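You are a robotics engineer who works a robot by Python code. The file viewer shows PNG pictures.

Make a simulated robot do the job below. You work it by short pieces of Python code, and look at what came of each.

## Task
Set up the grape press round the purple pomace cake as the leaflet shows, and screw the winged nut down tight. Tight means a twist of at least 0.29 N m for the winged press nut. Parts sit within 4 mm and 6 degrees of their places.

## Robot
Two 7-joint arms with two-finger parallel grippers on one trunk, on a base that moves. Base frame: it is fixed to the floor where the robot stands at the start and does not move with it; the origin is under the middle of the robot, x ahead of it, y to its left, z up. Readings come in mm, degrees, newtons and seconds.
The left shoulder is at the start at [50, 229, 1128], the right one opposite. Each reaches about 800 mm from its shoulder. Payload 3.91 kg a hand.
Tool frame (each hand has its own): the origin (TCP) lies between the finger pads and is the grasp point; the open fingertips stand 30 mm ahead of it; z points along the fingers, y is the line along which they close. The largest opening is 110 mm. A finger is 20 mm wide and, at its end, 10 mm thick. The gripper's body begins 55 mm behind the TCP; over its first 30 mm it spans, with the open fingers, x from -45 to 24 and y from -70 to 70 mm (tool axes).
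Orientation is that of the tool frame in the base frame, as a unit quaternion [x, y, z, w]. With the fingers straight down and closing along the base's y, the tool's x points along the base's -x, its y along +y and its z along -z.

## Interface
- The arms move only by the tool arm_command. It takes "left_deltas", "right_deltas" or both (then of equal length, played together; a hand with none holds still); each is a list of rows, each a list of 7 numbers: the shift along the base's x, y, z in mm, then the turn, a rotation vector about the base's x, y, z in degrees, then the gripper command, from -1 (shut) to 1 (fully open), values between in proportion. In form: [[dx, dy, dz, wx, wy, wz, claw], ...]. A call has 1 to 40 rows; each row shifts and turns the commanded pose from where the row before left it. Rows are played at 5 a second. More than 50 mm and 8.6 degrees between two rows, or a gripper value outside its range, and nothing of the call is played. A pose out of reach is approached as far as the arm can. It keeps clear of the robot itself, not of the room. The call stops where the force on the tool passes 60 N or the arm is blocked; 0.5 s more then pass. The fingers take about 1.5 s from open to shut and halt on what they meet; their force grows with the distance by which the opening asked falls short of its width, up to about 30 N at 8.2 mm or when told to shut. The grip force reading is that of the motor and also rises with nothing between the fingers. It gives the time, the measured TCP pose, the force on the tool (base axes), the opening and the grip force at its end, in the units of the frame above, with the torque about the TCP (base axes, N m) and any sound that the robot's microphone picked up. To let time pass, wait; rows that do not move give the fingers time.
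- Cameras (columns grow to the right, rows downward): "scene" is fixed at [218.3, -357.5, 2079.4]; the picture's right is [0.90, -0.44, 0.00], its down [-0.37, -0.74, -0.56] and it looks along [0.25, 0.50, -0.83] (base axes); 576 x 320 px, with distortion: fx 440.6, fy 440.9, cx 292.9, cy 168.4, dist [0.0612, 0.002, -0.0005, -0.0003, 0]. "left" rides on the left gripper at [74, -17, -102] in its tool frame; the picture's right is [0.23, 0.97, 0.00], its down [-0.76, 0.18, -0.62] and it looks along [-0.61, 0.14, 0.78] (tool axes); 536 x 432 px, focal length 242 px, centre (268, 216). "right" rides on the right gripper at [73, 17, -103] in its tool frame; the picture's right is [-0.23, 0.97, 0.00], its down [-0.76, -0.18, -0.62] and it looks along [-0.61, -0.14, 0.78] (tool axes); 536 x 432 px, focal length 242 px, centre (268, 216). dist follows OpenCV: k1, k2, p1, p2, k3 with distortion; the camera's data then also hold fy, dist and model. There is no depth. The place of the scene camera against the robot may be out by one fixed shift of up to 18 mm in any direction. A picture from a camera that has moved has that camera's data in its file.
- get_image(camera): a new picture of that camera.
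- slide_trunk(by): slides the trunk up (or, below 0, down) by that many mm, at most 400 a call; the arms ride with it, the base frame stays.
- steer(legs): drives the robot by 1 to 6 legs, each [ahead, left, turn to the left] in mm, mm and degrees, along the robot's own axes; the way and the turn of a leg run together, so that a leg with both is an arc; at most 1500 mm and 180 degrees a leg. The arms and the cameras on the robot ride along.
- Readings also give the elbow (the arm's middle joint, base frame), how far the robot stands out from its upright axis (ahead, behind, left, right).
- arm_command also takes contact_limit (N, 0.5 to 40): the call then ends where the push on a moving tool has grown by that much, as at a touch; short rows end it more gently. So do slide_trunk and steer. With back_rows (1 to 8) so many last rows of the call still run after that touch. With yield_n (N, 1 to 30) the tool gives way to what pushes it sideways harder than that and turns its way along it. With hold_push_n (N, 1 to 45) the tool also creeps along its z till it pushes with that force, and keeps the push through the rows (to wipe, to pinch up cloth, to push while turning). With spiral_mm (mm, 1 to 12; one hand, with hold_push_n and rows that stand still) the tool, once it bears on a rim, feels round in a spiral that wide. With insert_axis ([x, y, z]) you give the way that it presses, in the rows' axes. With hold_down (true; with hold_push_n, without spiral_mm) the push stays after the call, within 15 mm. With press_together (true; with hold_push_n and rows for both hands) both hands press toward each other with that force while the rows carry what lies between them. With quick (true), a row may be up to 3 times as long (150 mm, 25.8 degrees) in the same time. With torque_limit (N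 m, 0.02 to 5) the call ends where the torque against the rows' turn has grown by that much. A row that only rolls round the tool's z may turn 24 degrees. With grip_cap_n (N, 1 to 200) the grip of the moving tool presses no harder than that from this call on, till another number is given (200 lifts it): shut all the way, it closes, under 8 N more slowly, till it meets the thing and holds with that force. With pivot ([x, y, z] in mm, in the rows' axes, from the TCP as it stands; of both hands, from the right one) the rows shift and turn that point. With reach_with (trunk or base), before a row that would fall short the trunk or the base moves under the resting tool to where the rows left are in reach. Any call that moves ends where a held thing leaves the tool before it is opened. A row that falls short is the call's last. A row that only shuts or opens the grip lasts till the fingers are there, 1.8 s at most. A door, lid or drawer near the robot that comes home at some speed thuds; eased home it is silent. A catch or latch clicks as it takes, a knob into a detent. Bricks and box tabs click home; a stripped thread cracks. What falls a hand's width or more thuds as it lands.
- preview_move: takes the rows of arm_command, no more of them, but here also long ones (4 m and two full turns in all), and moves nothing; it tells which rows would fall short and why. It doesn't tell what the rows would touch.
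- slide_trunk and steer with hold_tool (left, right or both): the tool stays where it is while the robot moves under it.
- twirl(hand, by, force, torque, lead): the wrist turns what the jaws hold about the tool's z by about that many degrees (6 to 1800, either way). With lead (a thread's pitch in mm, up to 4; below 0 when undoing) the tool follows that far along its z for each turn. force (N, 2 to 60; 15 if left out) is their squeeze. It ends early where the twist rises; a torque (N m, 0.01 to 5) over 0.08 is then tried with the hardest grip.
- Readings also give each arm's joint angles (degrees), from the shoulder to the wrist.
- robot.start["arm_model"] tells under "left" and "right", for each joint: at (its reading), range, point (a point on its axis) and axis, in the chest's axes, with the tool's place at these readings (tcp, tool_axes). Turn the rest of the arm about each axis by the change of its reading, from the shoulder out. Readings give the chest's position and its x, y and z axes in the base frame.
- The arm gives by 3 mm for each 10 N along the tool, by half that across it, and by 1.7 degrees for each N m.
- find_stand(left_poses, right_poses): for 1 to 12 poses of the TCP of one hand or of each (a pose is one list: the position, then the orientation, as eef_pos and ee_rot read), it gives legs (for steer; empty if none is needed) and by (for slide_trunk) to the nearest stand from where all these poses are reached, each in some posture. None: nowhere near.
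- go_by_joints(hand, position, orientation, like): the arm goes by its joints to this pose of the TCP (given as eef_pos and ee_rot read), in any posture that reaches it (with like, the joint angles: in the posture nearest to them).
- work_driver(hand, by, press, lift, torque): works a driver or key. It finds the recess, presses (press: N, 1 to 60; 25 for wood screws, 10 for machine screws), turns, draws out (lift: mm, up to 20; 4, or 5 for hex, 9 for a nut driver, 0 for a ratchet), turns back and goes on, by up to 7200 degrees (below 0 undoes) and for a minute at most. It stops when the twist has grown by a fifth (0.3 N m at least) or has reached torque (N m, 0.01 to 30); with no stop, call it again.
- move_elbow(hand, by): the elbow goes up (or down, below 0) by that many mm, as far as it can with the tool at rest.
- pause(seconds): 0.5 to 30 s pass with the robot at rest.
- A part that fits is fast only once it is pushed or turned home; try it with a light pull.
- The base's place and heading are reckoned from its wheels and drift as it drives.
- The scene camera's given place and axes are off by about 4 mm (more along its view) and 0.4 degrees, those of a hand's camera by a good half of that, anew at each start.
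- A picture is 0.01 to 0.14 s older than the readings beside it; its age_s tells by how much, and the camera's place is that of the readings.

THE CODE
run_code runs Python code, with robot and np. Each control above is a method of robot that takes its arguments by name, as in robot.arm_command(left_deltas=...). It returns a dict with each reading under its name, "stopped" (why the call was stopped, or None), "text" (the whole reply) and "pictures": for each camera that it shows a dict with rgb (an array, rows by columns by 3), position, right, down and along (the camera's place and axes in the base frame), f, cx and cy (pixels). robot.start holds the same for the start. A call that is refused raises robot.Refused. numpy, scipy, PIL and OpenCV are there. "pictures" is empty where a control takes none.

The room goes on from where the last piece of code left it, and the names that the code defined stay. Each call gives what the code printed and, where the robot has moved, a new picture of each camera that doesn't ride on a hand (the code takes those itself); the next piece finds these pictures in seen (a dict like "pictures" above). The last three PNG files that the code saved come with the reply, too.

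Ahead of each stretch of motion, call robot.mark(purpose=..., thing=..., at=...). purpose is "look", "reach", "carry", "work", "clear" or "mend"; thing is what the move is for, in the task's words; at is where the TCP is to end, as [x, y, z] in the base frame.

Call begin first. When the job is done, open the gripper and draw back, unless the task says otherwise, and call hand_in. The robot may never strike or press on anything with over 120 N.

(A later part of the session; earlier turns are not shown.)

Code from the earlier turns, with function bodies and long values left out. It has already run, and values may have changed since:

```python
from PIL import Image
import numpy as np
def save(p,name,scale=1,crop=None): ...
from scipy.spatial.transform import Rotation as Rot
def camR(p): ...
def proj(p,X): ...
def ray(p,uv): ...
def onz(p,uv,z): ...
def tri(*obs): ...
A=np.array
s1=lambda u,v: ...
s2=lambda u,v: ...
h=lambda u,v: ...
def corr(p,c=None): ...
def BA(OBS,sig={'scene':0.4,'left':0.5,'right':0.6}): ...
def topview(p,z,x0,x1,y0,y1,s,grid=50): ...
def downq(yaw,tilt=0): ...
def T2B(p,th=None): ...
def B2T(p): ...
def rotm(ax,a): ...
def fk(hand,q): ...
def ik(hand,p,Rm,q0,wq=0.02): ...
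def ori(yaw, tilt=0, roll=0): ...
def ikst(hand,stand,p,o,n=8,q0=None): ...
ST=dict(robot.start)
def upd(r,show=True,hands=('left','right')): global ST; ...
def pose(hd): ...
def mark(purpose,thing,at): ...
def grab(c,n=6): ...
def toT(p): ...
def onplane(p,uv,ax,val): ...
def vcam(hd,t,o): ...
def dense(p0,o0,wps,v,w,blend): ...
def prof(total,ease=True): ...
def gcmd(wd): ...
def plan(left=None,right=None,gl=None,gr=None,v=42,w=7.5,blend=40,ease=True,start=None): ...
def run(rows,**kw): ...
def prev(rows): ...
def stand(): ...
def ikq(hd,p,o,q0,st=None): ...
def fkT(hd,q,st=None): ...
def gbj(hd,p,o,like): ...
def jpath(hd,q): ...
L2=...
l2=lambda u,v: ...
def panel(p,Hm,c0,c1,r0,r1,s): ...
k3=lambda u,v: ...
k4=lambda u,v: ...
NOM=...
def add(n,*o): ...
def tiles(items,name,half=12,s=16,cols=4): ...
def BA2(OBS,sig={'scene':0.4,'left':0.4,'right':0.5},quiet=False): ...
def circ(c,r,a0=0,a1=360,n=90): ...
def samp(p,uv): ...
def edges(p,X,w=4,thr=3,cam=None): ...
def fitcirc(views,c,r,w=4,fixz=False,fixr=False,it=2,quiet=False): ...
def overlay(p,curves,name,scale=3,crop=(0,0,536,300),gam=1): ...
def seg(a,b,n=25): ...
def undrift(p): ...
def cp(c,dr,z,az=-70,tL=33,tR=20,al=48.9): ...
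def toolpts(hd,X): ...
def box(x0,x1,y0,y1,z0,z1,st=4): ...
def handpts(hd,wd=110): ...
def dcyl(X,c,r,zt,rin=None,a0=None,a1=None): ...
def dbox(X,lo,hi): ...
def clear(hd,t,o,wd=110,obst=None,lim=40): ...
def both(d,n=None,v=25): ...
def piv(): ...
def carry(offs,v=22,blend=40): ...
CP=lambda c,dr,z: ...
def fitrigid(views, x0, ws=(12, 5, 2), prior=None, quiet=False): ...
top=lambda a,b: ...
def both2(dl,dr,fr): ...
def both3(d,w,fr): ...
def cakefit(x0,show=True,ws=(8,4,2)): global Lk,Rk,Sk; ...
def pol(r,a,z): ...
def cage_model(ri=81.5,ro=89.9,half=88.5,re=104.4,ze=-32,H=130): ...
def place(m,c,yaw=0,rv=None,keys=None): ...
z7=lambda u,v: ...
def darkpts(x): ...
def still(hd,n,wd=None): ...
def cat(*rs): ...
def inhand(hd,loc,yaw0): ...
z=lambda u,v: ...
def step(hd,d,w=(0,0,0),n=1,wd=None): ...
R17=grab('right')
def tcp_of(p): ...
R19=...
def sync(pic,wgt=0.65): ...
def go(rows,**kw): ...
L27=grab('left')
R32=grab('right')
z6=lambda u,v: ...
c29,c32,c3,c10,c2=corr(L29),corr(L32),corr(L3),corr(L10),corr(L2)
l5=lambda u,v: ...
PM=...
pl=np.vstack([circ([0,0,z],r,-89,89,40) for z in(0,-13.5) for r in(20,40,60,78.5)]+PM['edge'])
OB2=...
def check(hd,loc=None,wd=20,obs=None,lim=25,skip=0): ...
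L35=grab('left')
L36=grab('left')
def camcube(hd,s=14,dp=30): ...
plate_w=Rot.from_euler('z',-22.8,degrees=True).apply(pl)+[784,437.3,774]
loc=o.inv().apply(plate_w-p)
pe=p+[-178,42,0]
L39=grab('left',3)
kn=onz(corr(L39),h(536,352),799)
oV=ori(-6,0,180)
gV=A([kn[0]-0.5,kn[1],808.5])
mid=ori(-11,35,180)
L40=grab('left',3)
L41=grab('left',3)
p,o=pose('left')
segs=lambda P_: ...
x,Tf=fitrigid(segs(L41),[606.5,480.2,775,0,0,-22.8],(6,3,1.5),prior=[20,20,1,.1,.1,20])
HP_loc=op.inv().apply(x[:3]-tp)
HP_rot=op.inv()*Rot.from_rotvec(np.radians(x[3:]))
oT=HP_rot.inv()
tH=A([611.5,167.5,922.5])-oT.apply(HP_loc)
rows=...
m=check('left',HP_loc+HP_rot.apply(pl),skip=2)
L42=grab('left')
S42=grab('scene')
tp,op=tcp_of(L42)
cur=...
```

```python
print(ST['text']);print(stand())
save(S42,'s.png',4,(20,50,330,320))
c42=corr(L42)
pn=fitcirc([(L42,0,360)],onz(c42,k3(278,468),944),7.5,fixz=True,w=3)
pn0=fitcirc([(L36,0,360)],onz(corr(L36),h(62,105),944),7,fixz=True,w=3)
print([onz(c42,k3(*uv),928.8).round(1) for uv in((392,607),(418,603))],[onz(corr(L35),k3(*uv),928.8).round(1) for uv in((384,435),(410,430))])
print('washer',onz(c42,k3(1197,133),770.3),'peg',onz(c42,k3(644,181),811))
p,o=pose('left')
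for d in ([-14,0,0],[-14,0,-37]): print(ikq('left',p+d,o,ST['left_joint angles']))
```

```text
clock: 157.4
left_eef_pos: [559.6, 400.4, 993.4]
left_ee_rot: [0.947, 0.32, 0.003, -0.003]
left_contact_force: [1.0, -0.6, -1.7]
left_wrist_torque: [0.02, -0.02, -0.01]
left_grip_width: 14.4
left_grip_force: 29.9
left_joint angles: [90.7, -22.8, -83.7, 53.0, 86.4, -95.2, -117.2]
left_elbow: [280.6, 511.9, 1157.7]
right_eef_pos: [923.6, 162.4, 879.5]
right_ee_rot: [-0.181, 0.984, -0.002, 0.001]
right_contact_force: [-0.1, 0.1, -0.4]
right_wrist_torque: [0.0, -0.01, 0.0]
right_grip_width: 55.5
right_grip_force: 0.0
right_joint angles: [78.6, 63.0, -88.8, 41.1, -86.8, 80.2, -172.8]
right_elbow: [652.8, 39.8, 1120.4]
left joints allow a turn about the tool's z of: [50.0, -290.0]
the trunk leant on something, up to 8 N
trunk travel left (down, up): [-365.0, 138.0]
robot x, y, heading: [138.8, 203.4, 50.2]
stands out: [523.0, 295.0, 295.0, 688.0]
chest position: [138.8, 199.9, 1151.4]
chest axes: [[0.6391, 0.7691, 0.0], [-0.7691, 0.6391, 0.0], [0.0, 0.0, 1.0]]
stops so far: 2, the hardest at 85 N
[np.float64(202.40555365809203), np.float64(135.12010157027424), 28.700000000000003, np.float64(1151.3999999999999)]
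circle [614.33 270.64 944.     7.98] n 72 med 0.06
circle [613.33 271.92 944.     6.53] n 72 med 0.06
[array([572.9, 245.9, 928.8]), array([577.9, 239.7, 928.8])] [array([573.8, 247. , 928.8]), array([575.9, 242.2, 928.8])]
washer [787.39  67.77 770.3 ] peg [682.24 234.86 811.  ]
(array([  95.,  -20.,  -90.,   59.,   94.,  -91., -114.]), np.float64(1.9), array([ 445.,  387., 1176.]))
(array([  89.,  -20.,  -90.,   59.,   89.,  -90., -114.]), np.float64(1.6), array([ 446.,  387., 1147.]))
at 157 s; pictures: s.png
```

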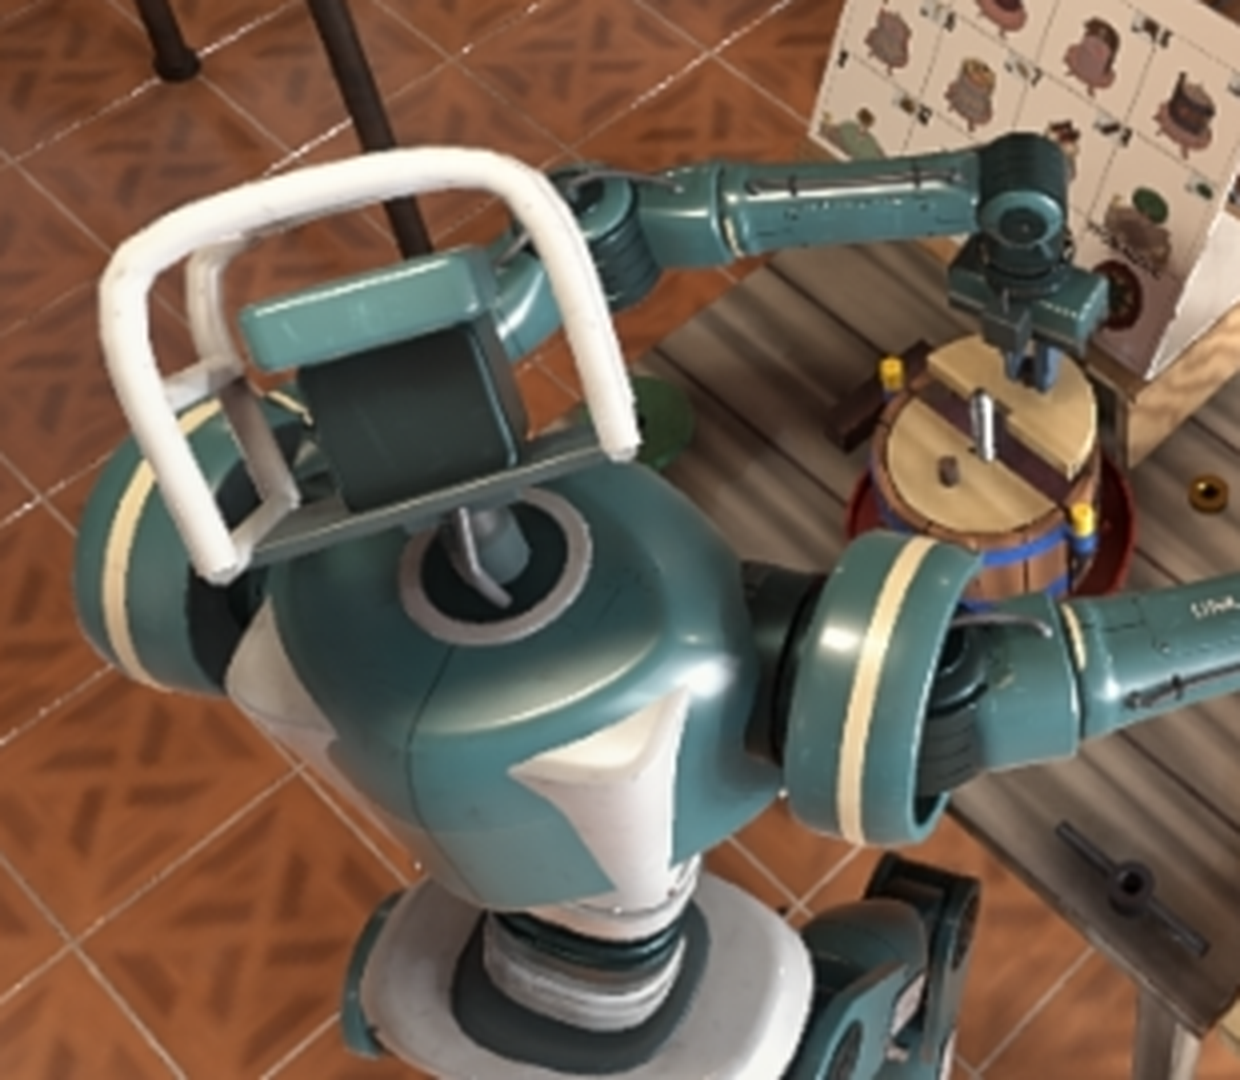

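```python
cg=fitcirc([(L42,55,78),(L42,97,125)],[613.5,167,928.8],89.6,fixz=True,fixr=True,w=2)
tp,op=tcp_of(L42); c_=tp+op.apply(HP_loc); rv=op*HP_rot; print(c_,np.degrees(rv.as_rotvec()))
d=A([613.7,167.0,c_[2]])-c_; oN=rv.inv()*o
d=d+o.apply(HP_loc)-oN.apply(HP_loc);print(d)
r=go(plan(left=[(p+d+[0,0,-8],oN,3),(p+d+[0,0,-41],oN)],v=4.5,ease=False),contact_limit=5)
L43=grab('left');S43=grab('scene');sync(L43);save(L43,'l.png',3,(0,0,536,300));print(stand())
```

```text
circle [613.46 166.55 928.8   89.6 ] n 16 med 0.23
[626.82 166.99 959.28] [ 0.03 -0.35 -0.1 ]
[-12.92   0.11  -0.25]
stopped: stopped in row 11 (left hand): the force on the tool changed by as much as was asked; the commanded pose now lies on the row's line, as far along as the tool got | t 160.2
  left p [654.06 167.65 956.5 ] z [-0.002  0.004 -1.   ] xaz 15.8 F [-0.8 -0.   1.8] T [-0.06 -0.06 -0.01] w 14.4 gf 30.1 
     q [86.5, -20.5, -85.8, 58.2, 84.3, -93.2, -114.4] elb [ 446.  386. 1133.]
  >> ["left joints allow a turn about the tool's z of: [50.0, -290.0]", 'stops so far: 2, the hardest at 85 N', "stopped in row 11 (left hand): the force on the tool changed by as much as was asked; the commanded pose now lies on the row's line, as far along as the tool got"]
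sync left [654.06 167.65 956.5 ] -> [654.6  168.79 956.93]
[np.float64(202.14333699891648), np.float64(135.54582733135854), 28.700000000000003, np.float64(1149.0999999999997)]
at 160 s; pictures: scene, l.png
```

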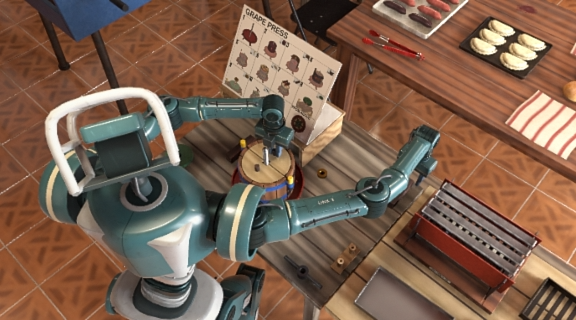

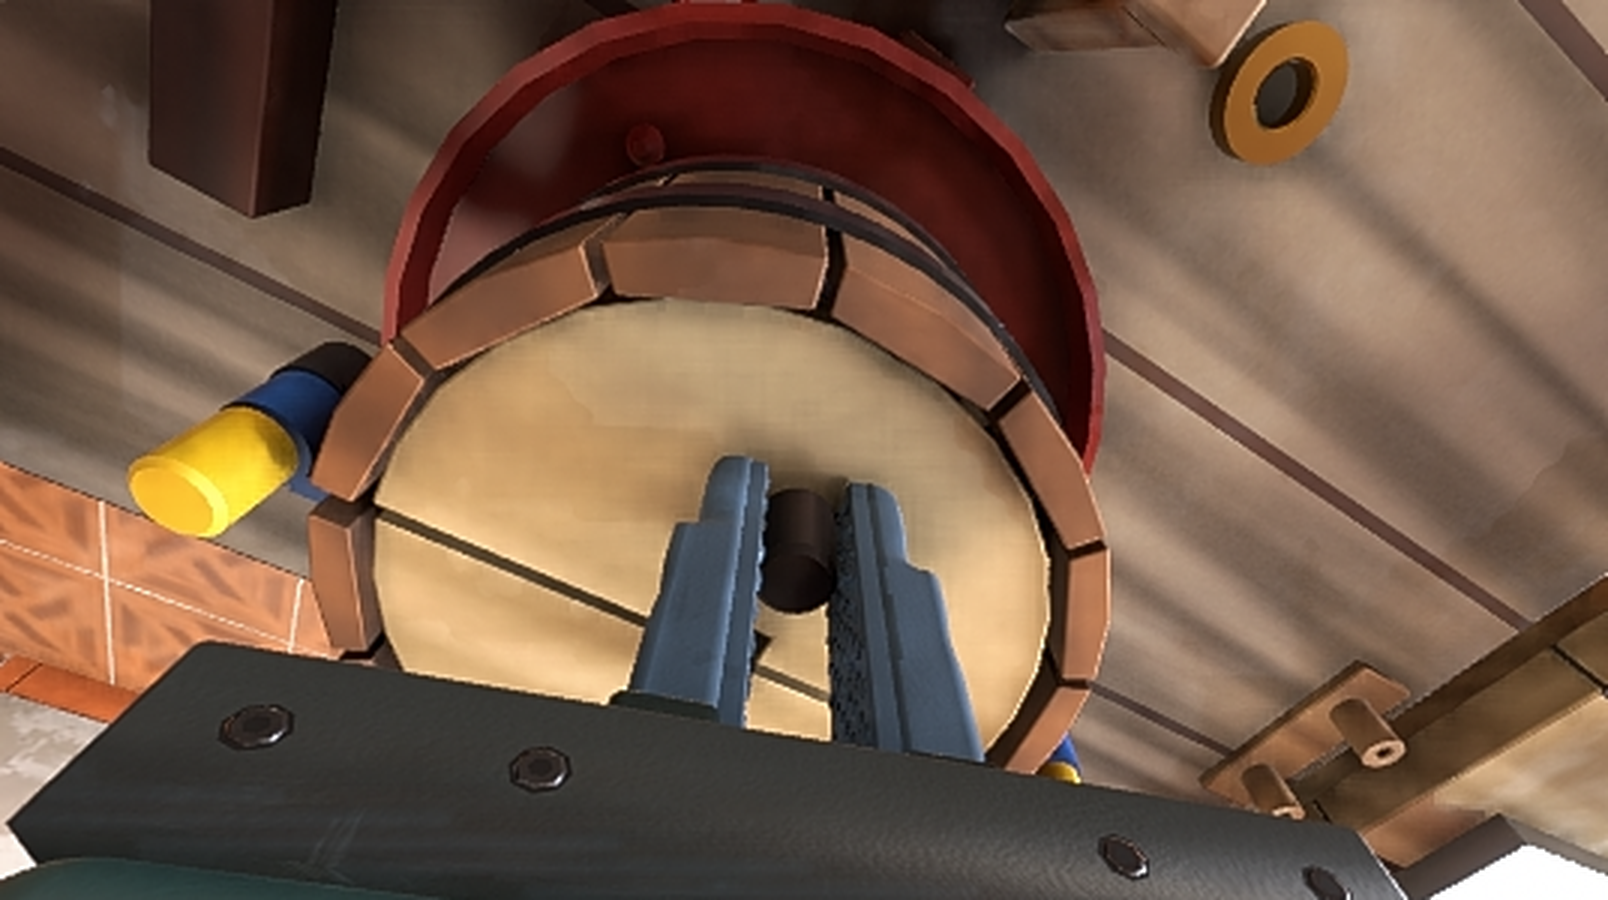

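```python
cN=corr(NOM['left']); print('knob top in tool',onplane(cN,k3(797,575),0,0.6),'plate top 34.2')
b1=A([onz(c32,k3(*uv),794.5) for uv in((283,237),(415,268),(442,660),(349,644))]);print(b1,b1.mean(0))
for a,b in(((1203,452),(797,0)),((1197,514),(659,42)),((1585,373),(903,539)),((1553,447),(808,556))): print(tri((corr(R17),k3(*a)),(corr(R32),k3(*b))))
print('bottom corner',onplane(corr(R17),k3(1172,418),1,-172))
mark('clear','half plate',[660,175,1005])
go(still('left',1,34))
p,o=pose('left'); B1=b1.mean(0); preB1=([B1[0]-26,B1[1]+4,890],ori(0,0,180))
mark('reach','press block',[B1[0]-26,B1[1],815])
rows=plan(left=[(p+[5,3,48],o,20),([660,300,1005],preB1[1],40),([640,365,960],preB1[1],30),preB1],gl=50,v=28); m=check('left',wd=40,skip=1)
assert min(v[0] for v in m.values())>=10
go(rows)
L44=grab('left');R44=grab('right');S44=grab('scene',10);sync(L44);sync(R44)
save(L44,'l.png',3,(0,0,536,300));overlay(S44,[circ([610.5,167.5,922.5],78.5),seg([610.5,90,922.5],[610.5,245,922.5])],'s.png',12,(220,120,310,200))
```

```text
knob top in tool [ 0.6  -0.46  8.54] plate top 34.2
[[598.22 343.39 794.5 ]
 [598.08 371.95 794.5 ]
 [720.19 368.93 794.5 ]
 [720.02 339.68 794.5 ]] [659.13 355.99 794.5 ]
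(array([ 835.2 , -169.42,  795.35]), [array([ 0.7, -0.6]), array([-1.3, -1.1])])
(array([ 835.52, -196.63,  794.79]), [array([-0.2,  0.2]), array([0.5, 0.3])])
(array([ 957.81, -167.48,  795.12]), [array([ 0.2, -0.1]), array([-0.1, -0.1])])
(array([ 958.54, -195.7 ,  793.68]), [array([-1. ,  0.4]), array([0.6, 0.6])])
bottom corner [ 837.5 -172.   759. ]
stopped: None | t 161.0
  left p [653.96 167.69 956.4 ] z [-0.002  0.004 -1.   ] xaz 15.8 F [ 0.1 -0.1  0.8] T [ 0.02 -0.02 -0.01] w 33.6 gf 0.0 
     q [86.4, -20.5, -85.8, 58.3, 84.3, -93.2, -114.4] elb [ 446.  386. 1133.]
  >> ["left joints allow a turn about the tool's z of: [50.0, -290.0]", 'stops so far: 2, the hardest at 85 N']
{'fing-cage': (15, [655.0, 168.0, 967.0]), 'body-spindle': (19, [655.0, 168.0, 967.0]), 'body-pinL': (22, [633.0, 360.0, 890.0])}
stopped: stopped in row 8 (right hand): the arm was blocked; the commanded pose is now the measured one | t 163.7
  left p [659.01 257.17 992.5 ] z [ 0.004  0.001 -1.   ] xaz 5.6 F [-0.1  0.4 -0.4] T [-0.01 -0.02 -0.07] w 49.9 gf 0.0 
     q [89.6, -7.8, -80.9, 66.1, 85.8, -98.1, -129.6] elb [ 434.  453. 1140.]
  >> ["left joints allow a turn about the tool's z of: [40.0, -300.0]", 'the trunk leant on something, up to 48 N', 'hardest press of base, trunk or arm so far: 48 N', 'stops so far: 3, the hardest at 85 N', 'stopped in row 8 (right hand): the arm was blocked; the commanded pose is now the measured one']
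Traceback (most recent call last):
  File "code79", line 12, in <module>
    go(rows)
    ~~^^^^^^
  File "code58", line 8, in go
    if r['stopped'] and 'contact_limit' not in kw and 'torque_limit' not in kw: raise RuntimeError(r['stopped'])
                                                                                ^^^^^^^^^^^^^^^^^^^^^^^^^^^^^^^^
RuntimeError: stopped in row 8 (right hand): the arm was blocked; the commanded pose is now the measured one
at 164 s; hardest press of base, trunk or arm so far: 48 N; pictures: scene
```

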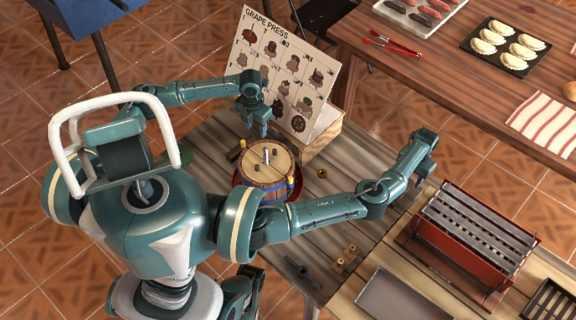

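```python
print(ST['text']);print(stand(),pose('right')[0])
S44=grab('scene',10);L44=grab('left');R44=grab('right')
save(S44,'s.png',6,(120,170,360,320))
save(R19,'a.png',4,(0,0,300,290)); save(L27,'b.png',6,(0,0,200,160))
```

```text
clock: 163.7
left_eef_pos: [518.9, 480.8, 992.5]
left_ee_rot: [0.972, 0.234, 0.002, -0.001]
left_contact_force: [-0.2, 0.3, -0.4]
left_wrist_torque: [0.0, -0.02, -0.07]
left_grip_width: 49.9
left_grip_force: 0.0
left_joint angles: [89.6, -7.8, -80.9, 66.1, 85.8, -98.1, -129.6]
left_elbow: [238.1, 580.7, 1140.2]
right_eef_pos: [922.7, 161.7, 868.9]
right_ee_rot: [-0.18, 0.984, -0.001, 0.001]
right_contact_force: [-0.4, 0.2, 0.5]
right_wrist_torque: [0.0, -0.01, -0.01]
right_grip_width: 55.5
right_grip_force: 0.1
right_joint angles: [78.4, 63.0, -88.4, 41.1, -86.9, 80.2, -172.8]
right_elbow: [652.6, 43.4, 1107.6]
left joints allow a turn about the tool's z of: [40.0, -300.0]
the trunk leant on something, up to 48 N
trunk travel left (down, up): [-360.0, 143.0]
robot x, y, heading: [139.0, 203.4, 50.2]
stands out: [556.0, 295.0, 295.0, 688.0]
chest position: [139.1, 200.2, 1138.7]
chest axes: [[0.6391, 0.7691, 0.0003], [-0.7691, 0.6391, -0.0002], [-0.0004, -0.0001, 1.0]]
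hardest press of base, trunk or arm so far: 48 N
stops so far: 3, the hardest at 85 N
stopped in row 8 (right hand): the arm was blocked; the commanded pose is now the measured one
[np.float64(202.7946292965039), np.float64(135.28927647265155), 28.700000000000003, np.float64(1138.6999999999998)] [ 917.76 -187.72  868.9 ]
at 164 s; hardest press of base, trunk or arm so far: 48 N; pictures: s.png, a.png, b.png
```

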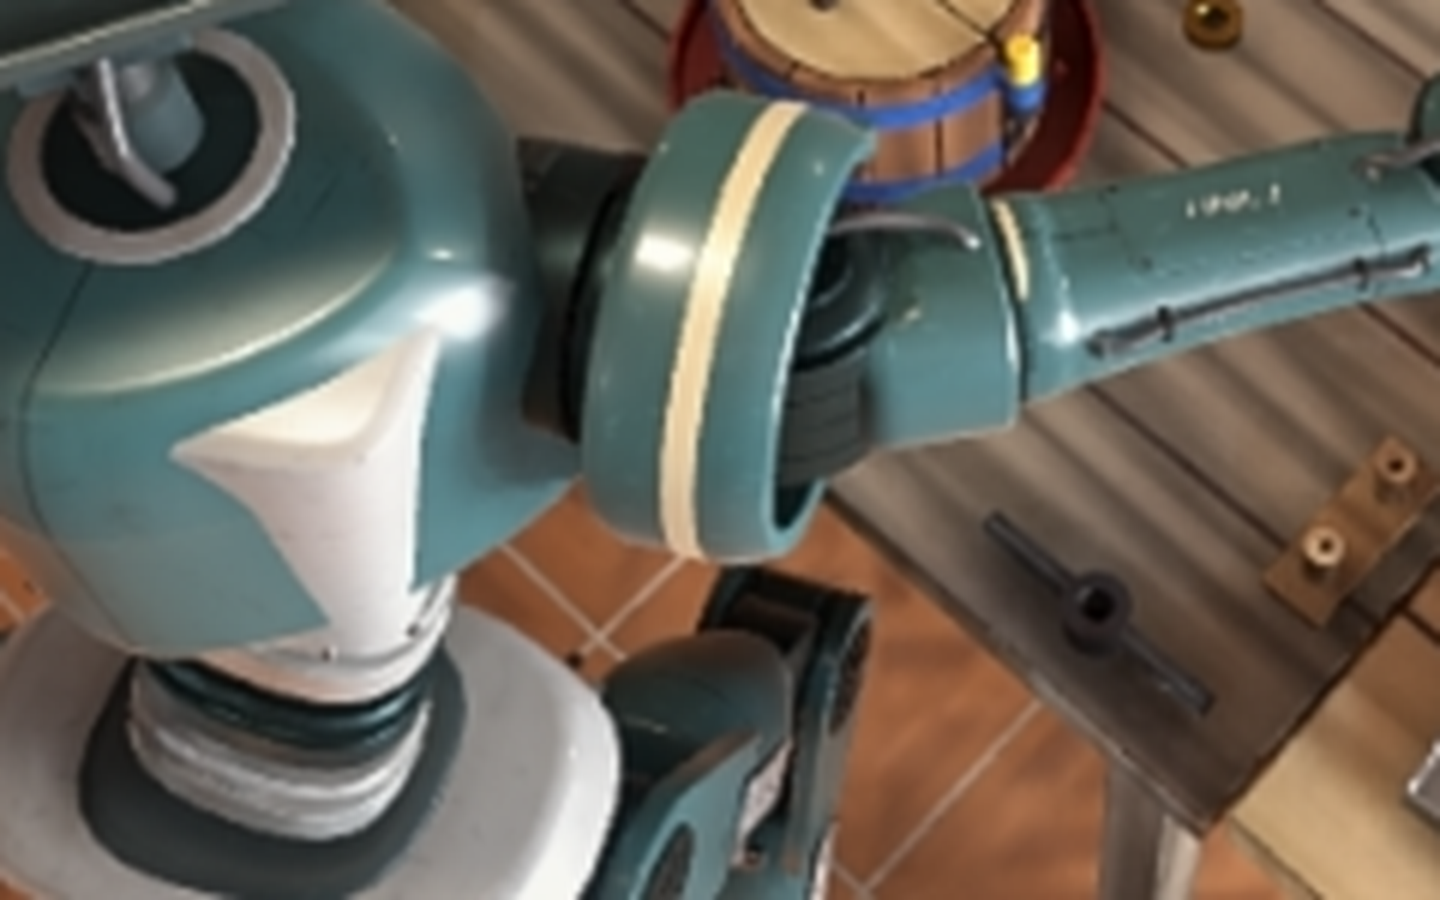

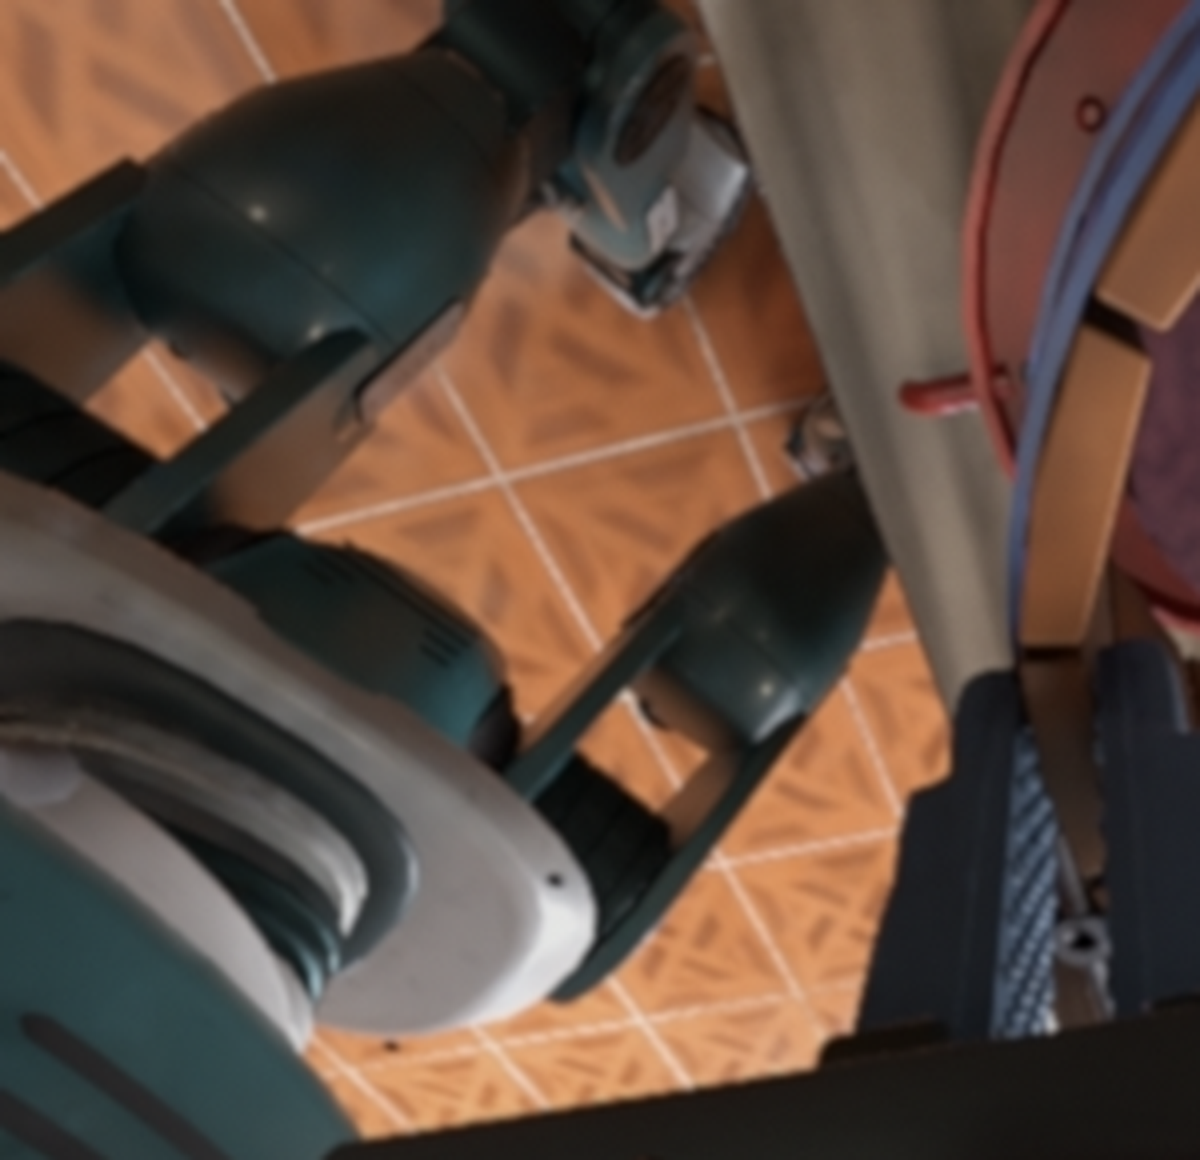

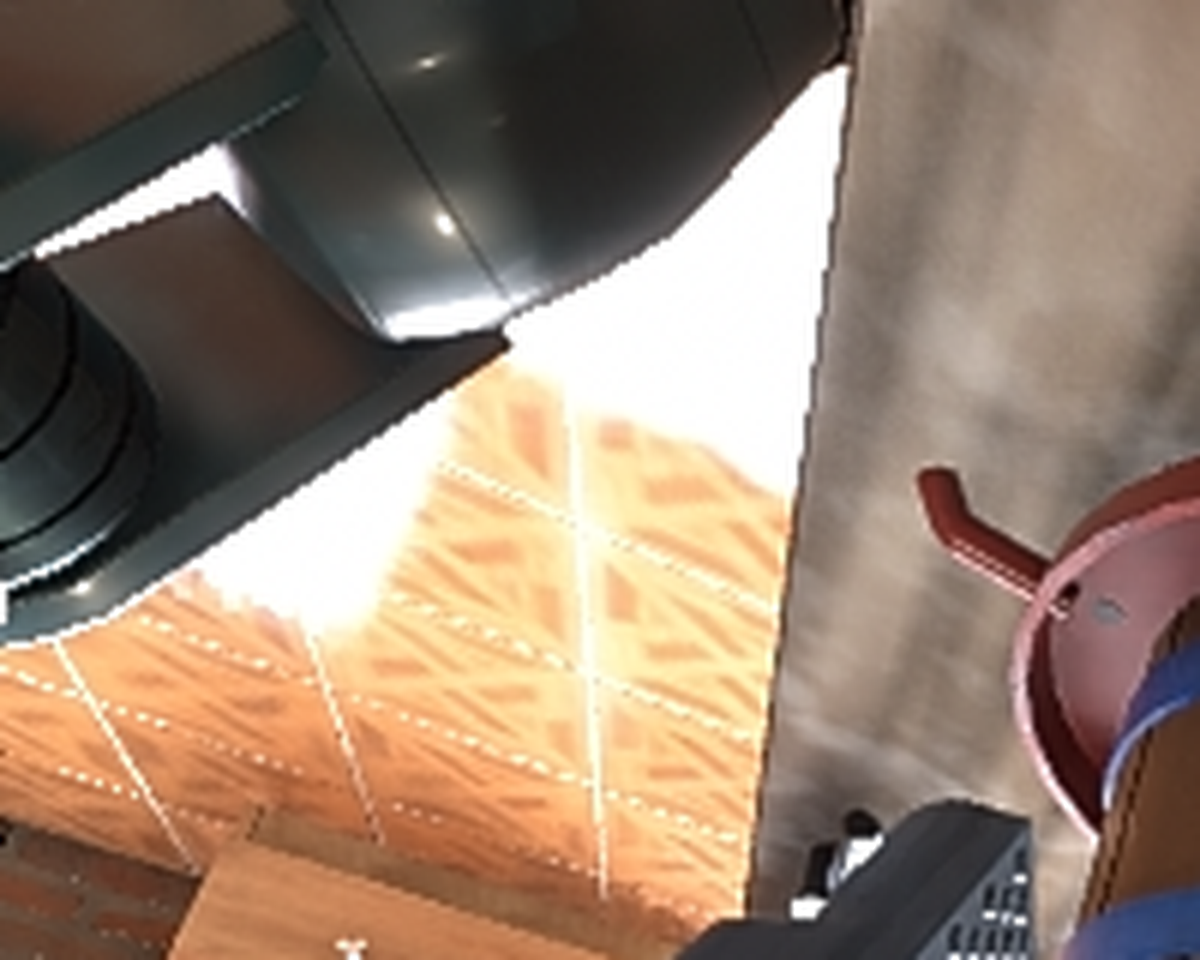

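```python
mark('mend','press block',pose('right')[0]-[0,0,35])
r=upd(robot.slide_trunk(by=-35,hold_tool='left')); print(stand(),ST['trunk travel left (down, up)'])
S45=grab('scene',6);save(S45,'s.png',3,(0,40,460,320))
im=Image.fromarray(L2['rgb']).crop((0,100,536,340)).rotate(180);im.resize((im.width*3,im.height*3),Image.LANCZOS).save('l.png')
```

```text
stopped: None | t 165.0
  left p [658.76 257.37 992.7 ] z [ 0.005  0.003 -1.   ] xaz 5.6 F [-0.3 -0.2  0. ] T [-0.02  0.03  0.02] w 49.9 gf 0.1 
     q [92.7, -8.4, -78.5, 64.7, 87.5, -101.1, -130.0] elb [ 431.  450. 1124.]
  right p [ 918.47 -188.65  833.2 ] z [ 0.002 -0.002 -1.   ] xaz 179.3 F [ 0.4 -0.5 -0.1] T [-0.01  0.01 -0.02] w 55.5 gf 0.1 
     q [77.9, 62.9, -87.9, 40.9, -87.1, 80.1, -172.9] elb [ 624. -201. 1075.]
  >> ['hardest press of base, trunk or arm so far: 48 N', 'stops so far: 3, the hardest at 85 N']
[np.float64(202.68184602825238), np.float64(135.54866023159283), 28.700000000000003, np.float64(1106.4999999999998)] [-325.0, 178.0]
at 165 s; hardest press of base, trunk or arm so far: 48 N; pictures: scene, s.png, l.png
```

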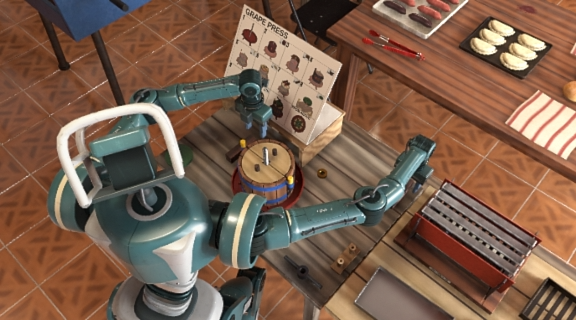

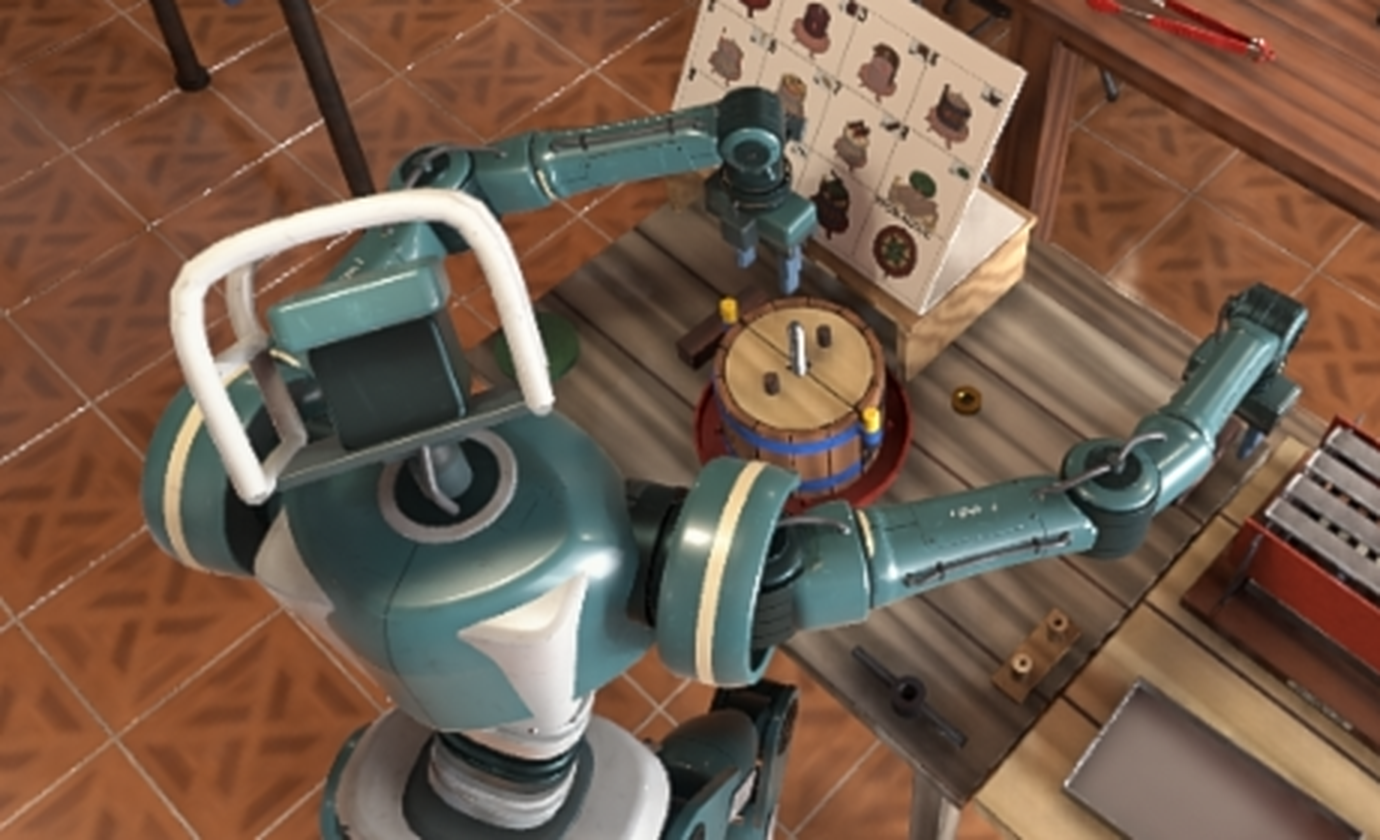

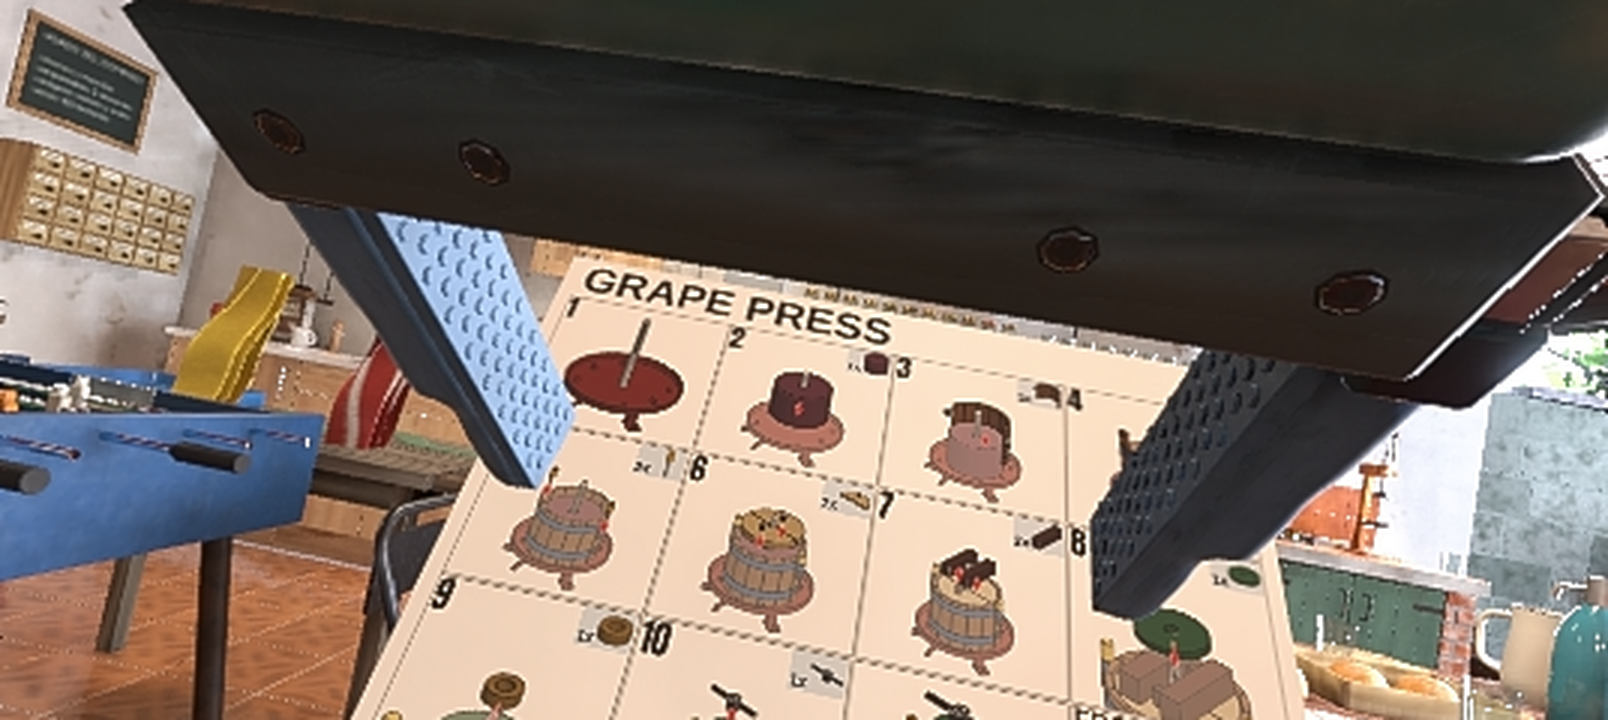

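```python
import inspect
print(pose('left'),pose('right'))
pl=grab('left'); pr=grab('right'); ps=grab('scene')
save(pl,'l.png',2); save(pr,'r.png',2); save(ps,'s.png',2)
```

```text
(array([658.76, 257.37, 992.7 ]), Rotation.from_matrix(array([[ 1. ,  0.1,  0. ],
                            [ 0.1, -1. ,  0. ],
                            [ 0. , -0. , -1. ]]))) (array([ 918.47, -188.65,  833.2 ]), Rotation.from_matrix(array([[-1.  ,  0.01,  0.  ],
                            [ 0.01,  1.  , -0.  ],
                            [-0.  , -0.  , -1.  ]])))
at 165 s; hardest press of base, trunk or arm so far: 48 N; pictures: l.png, r.png, s.png
```

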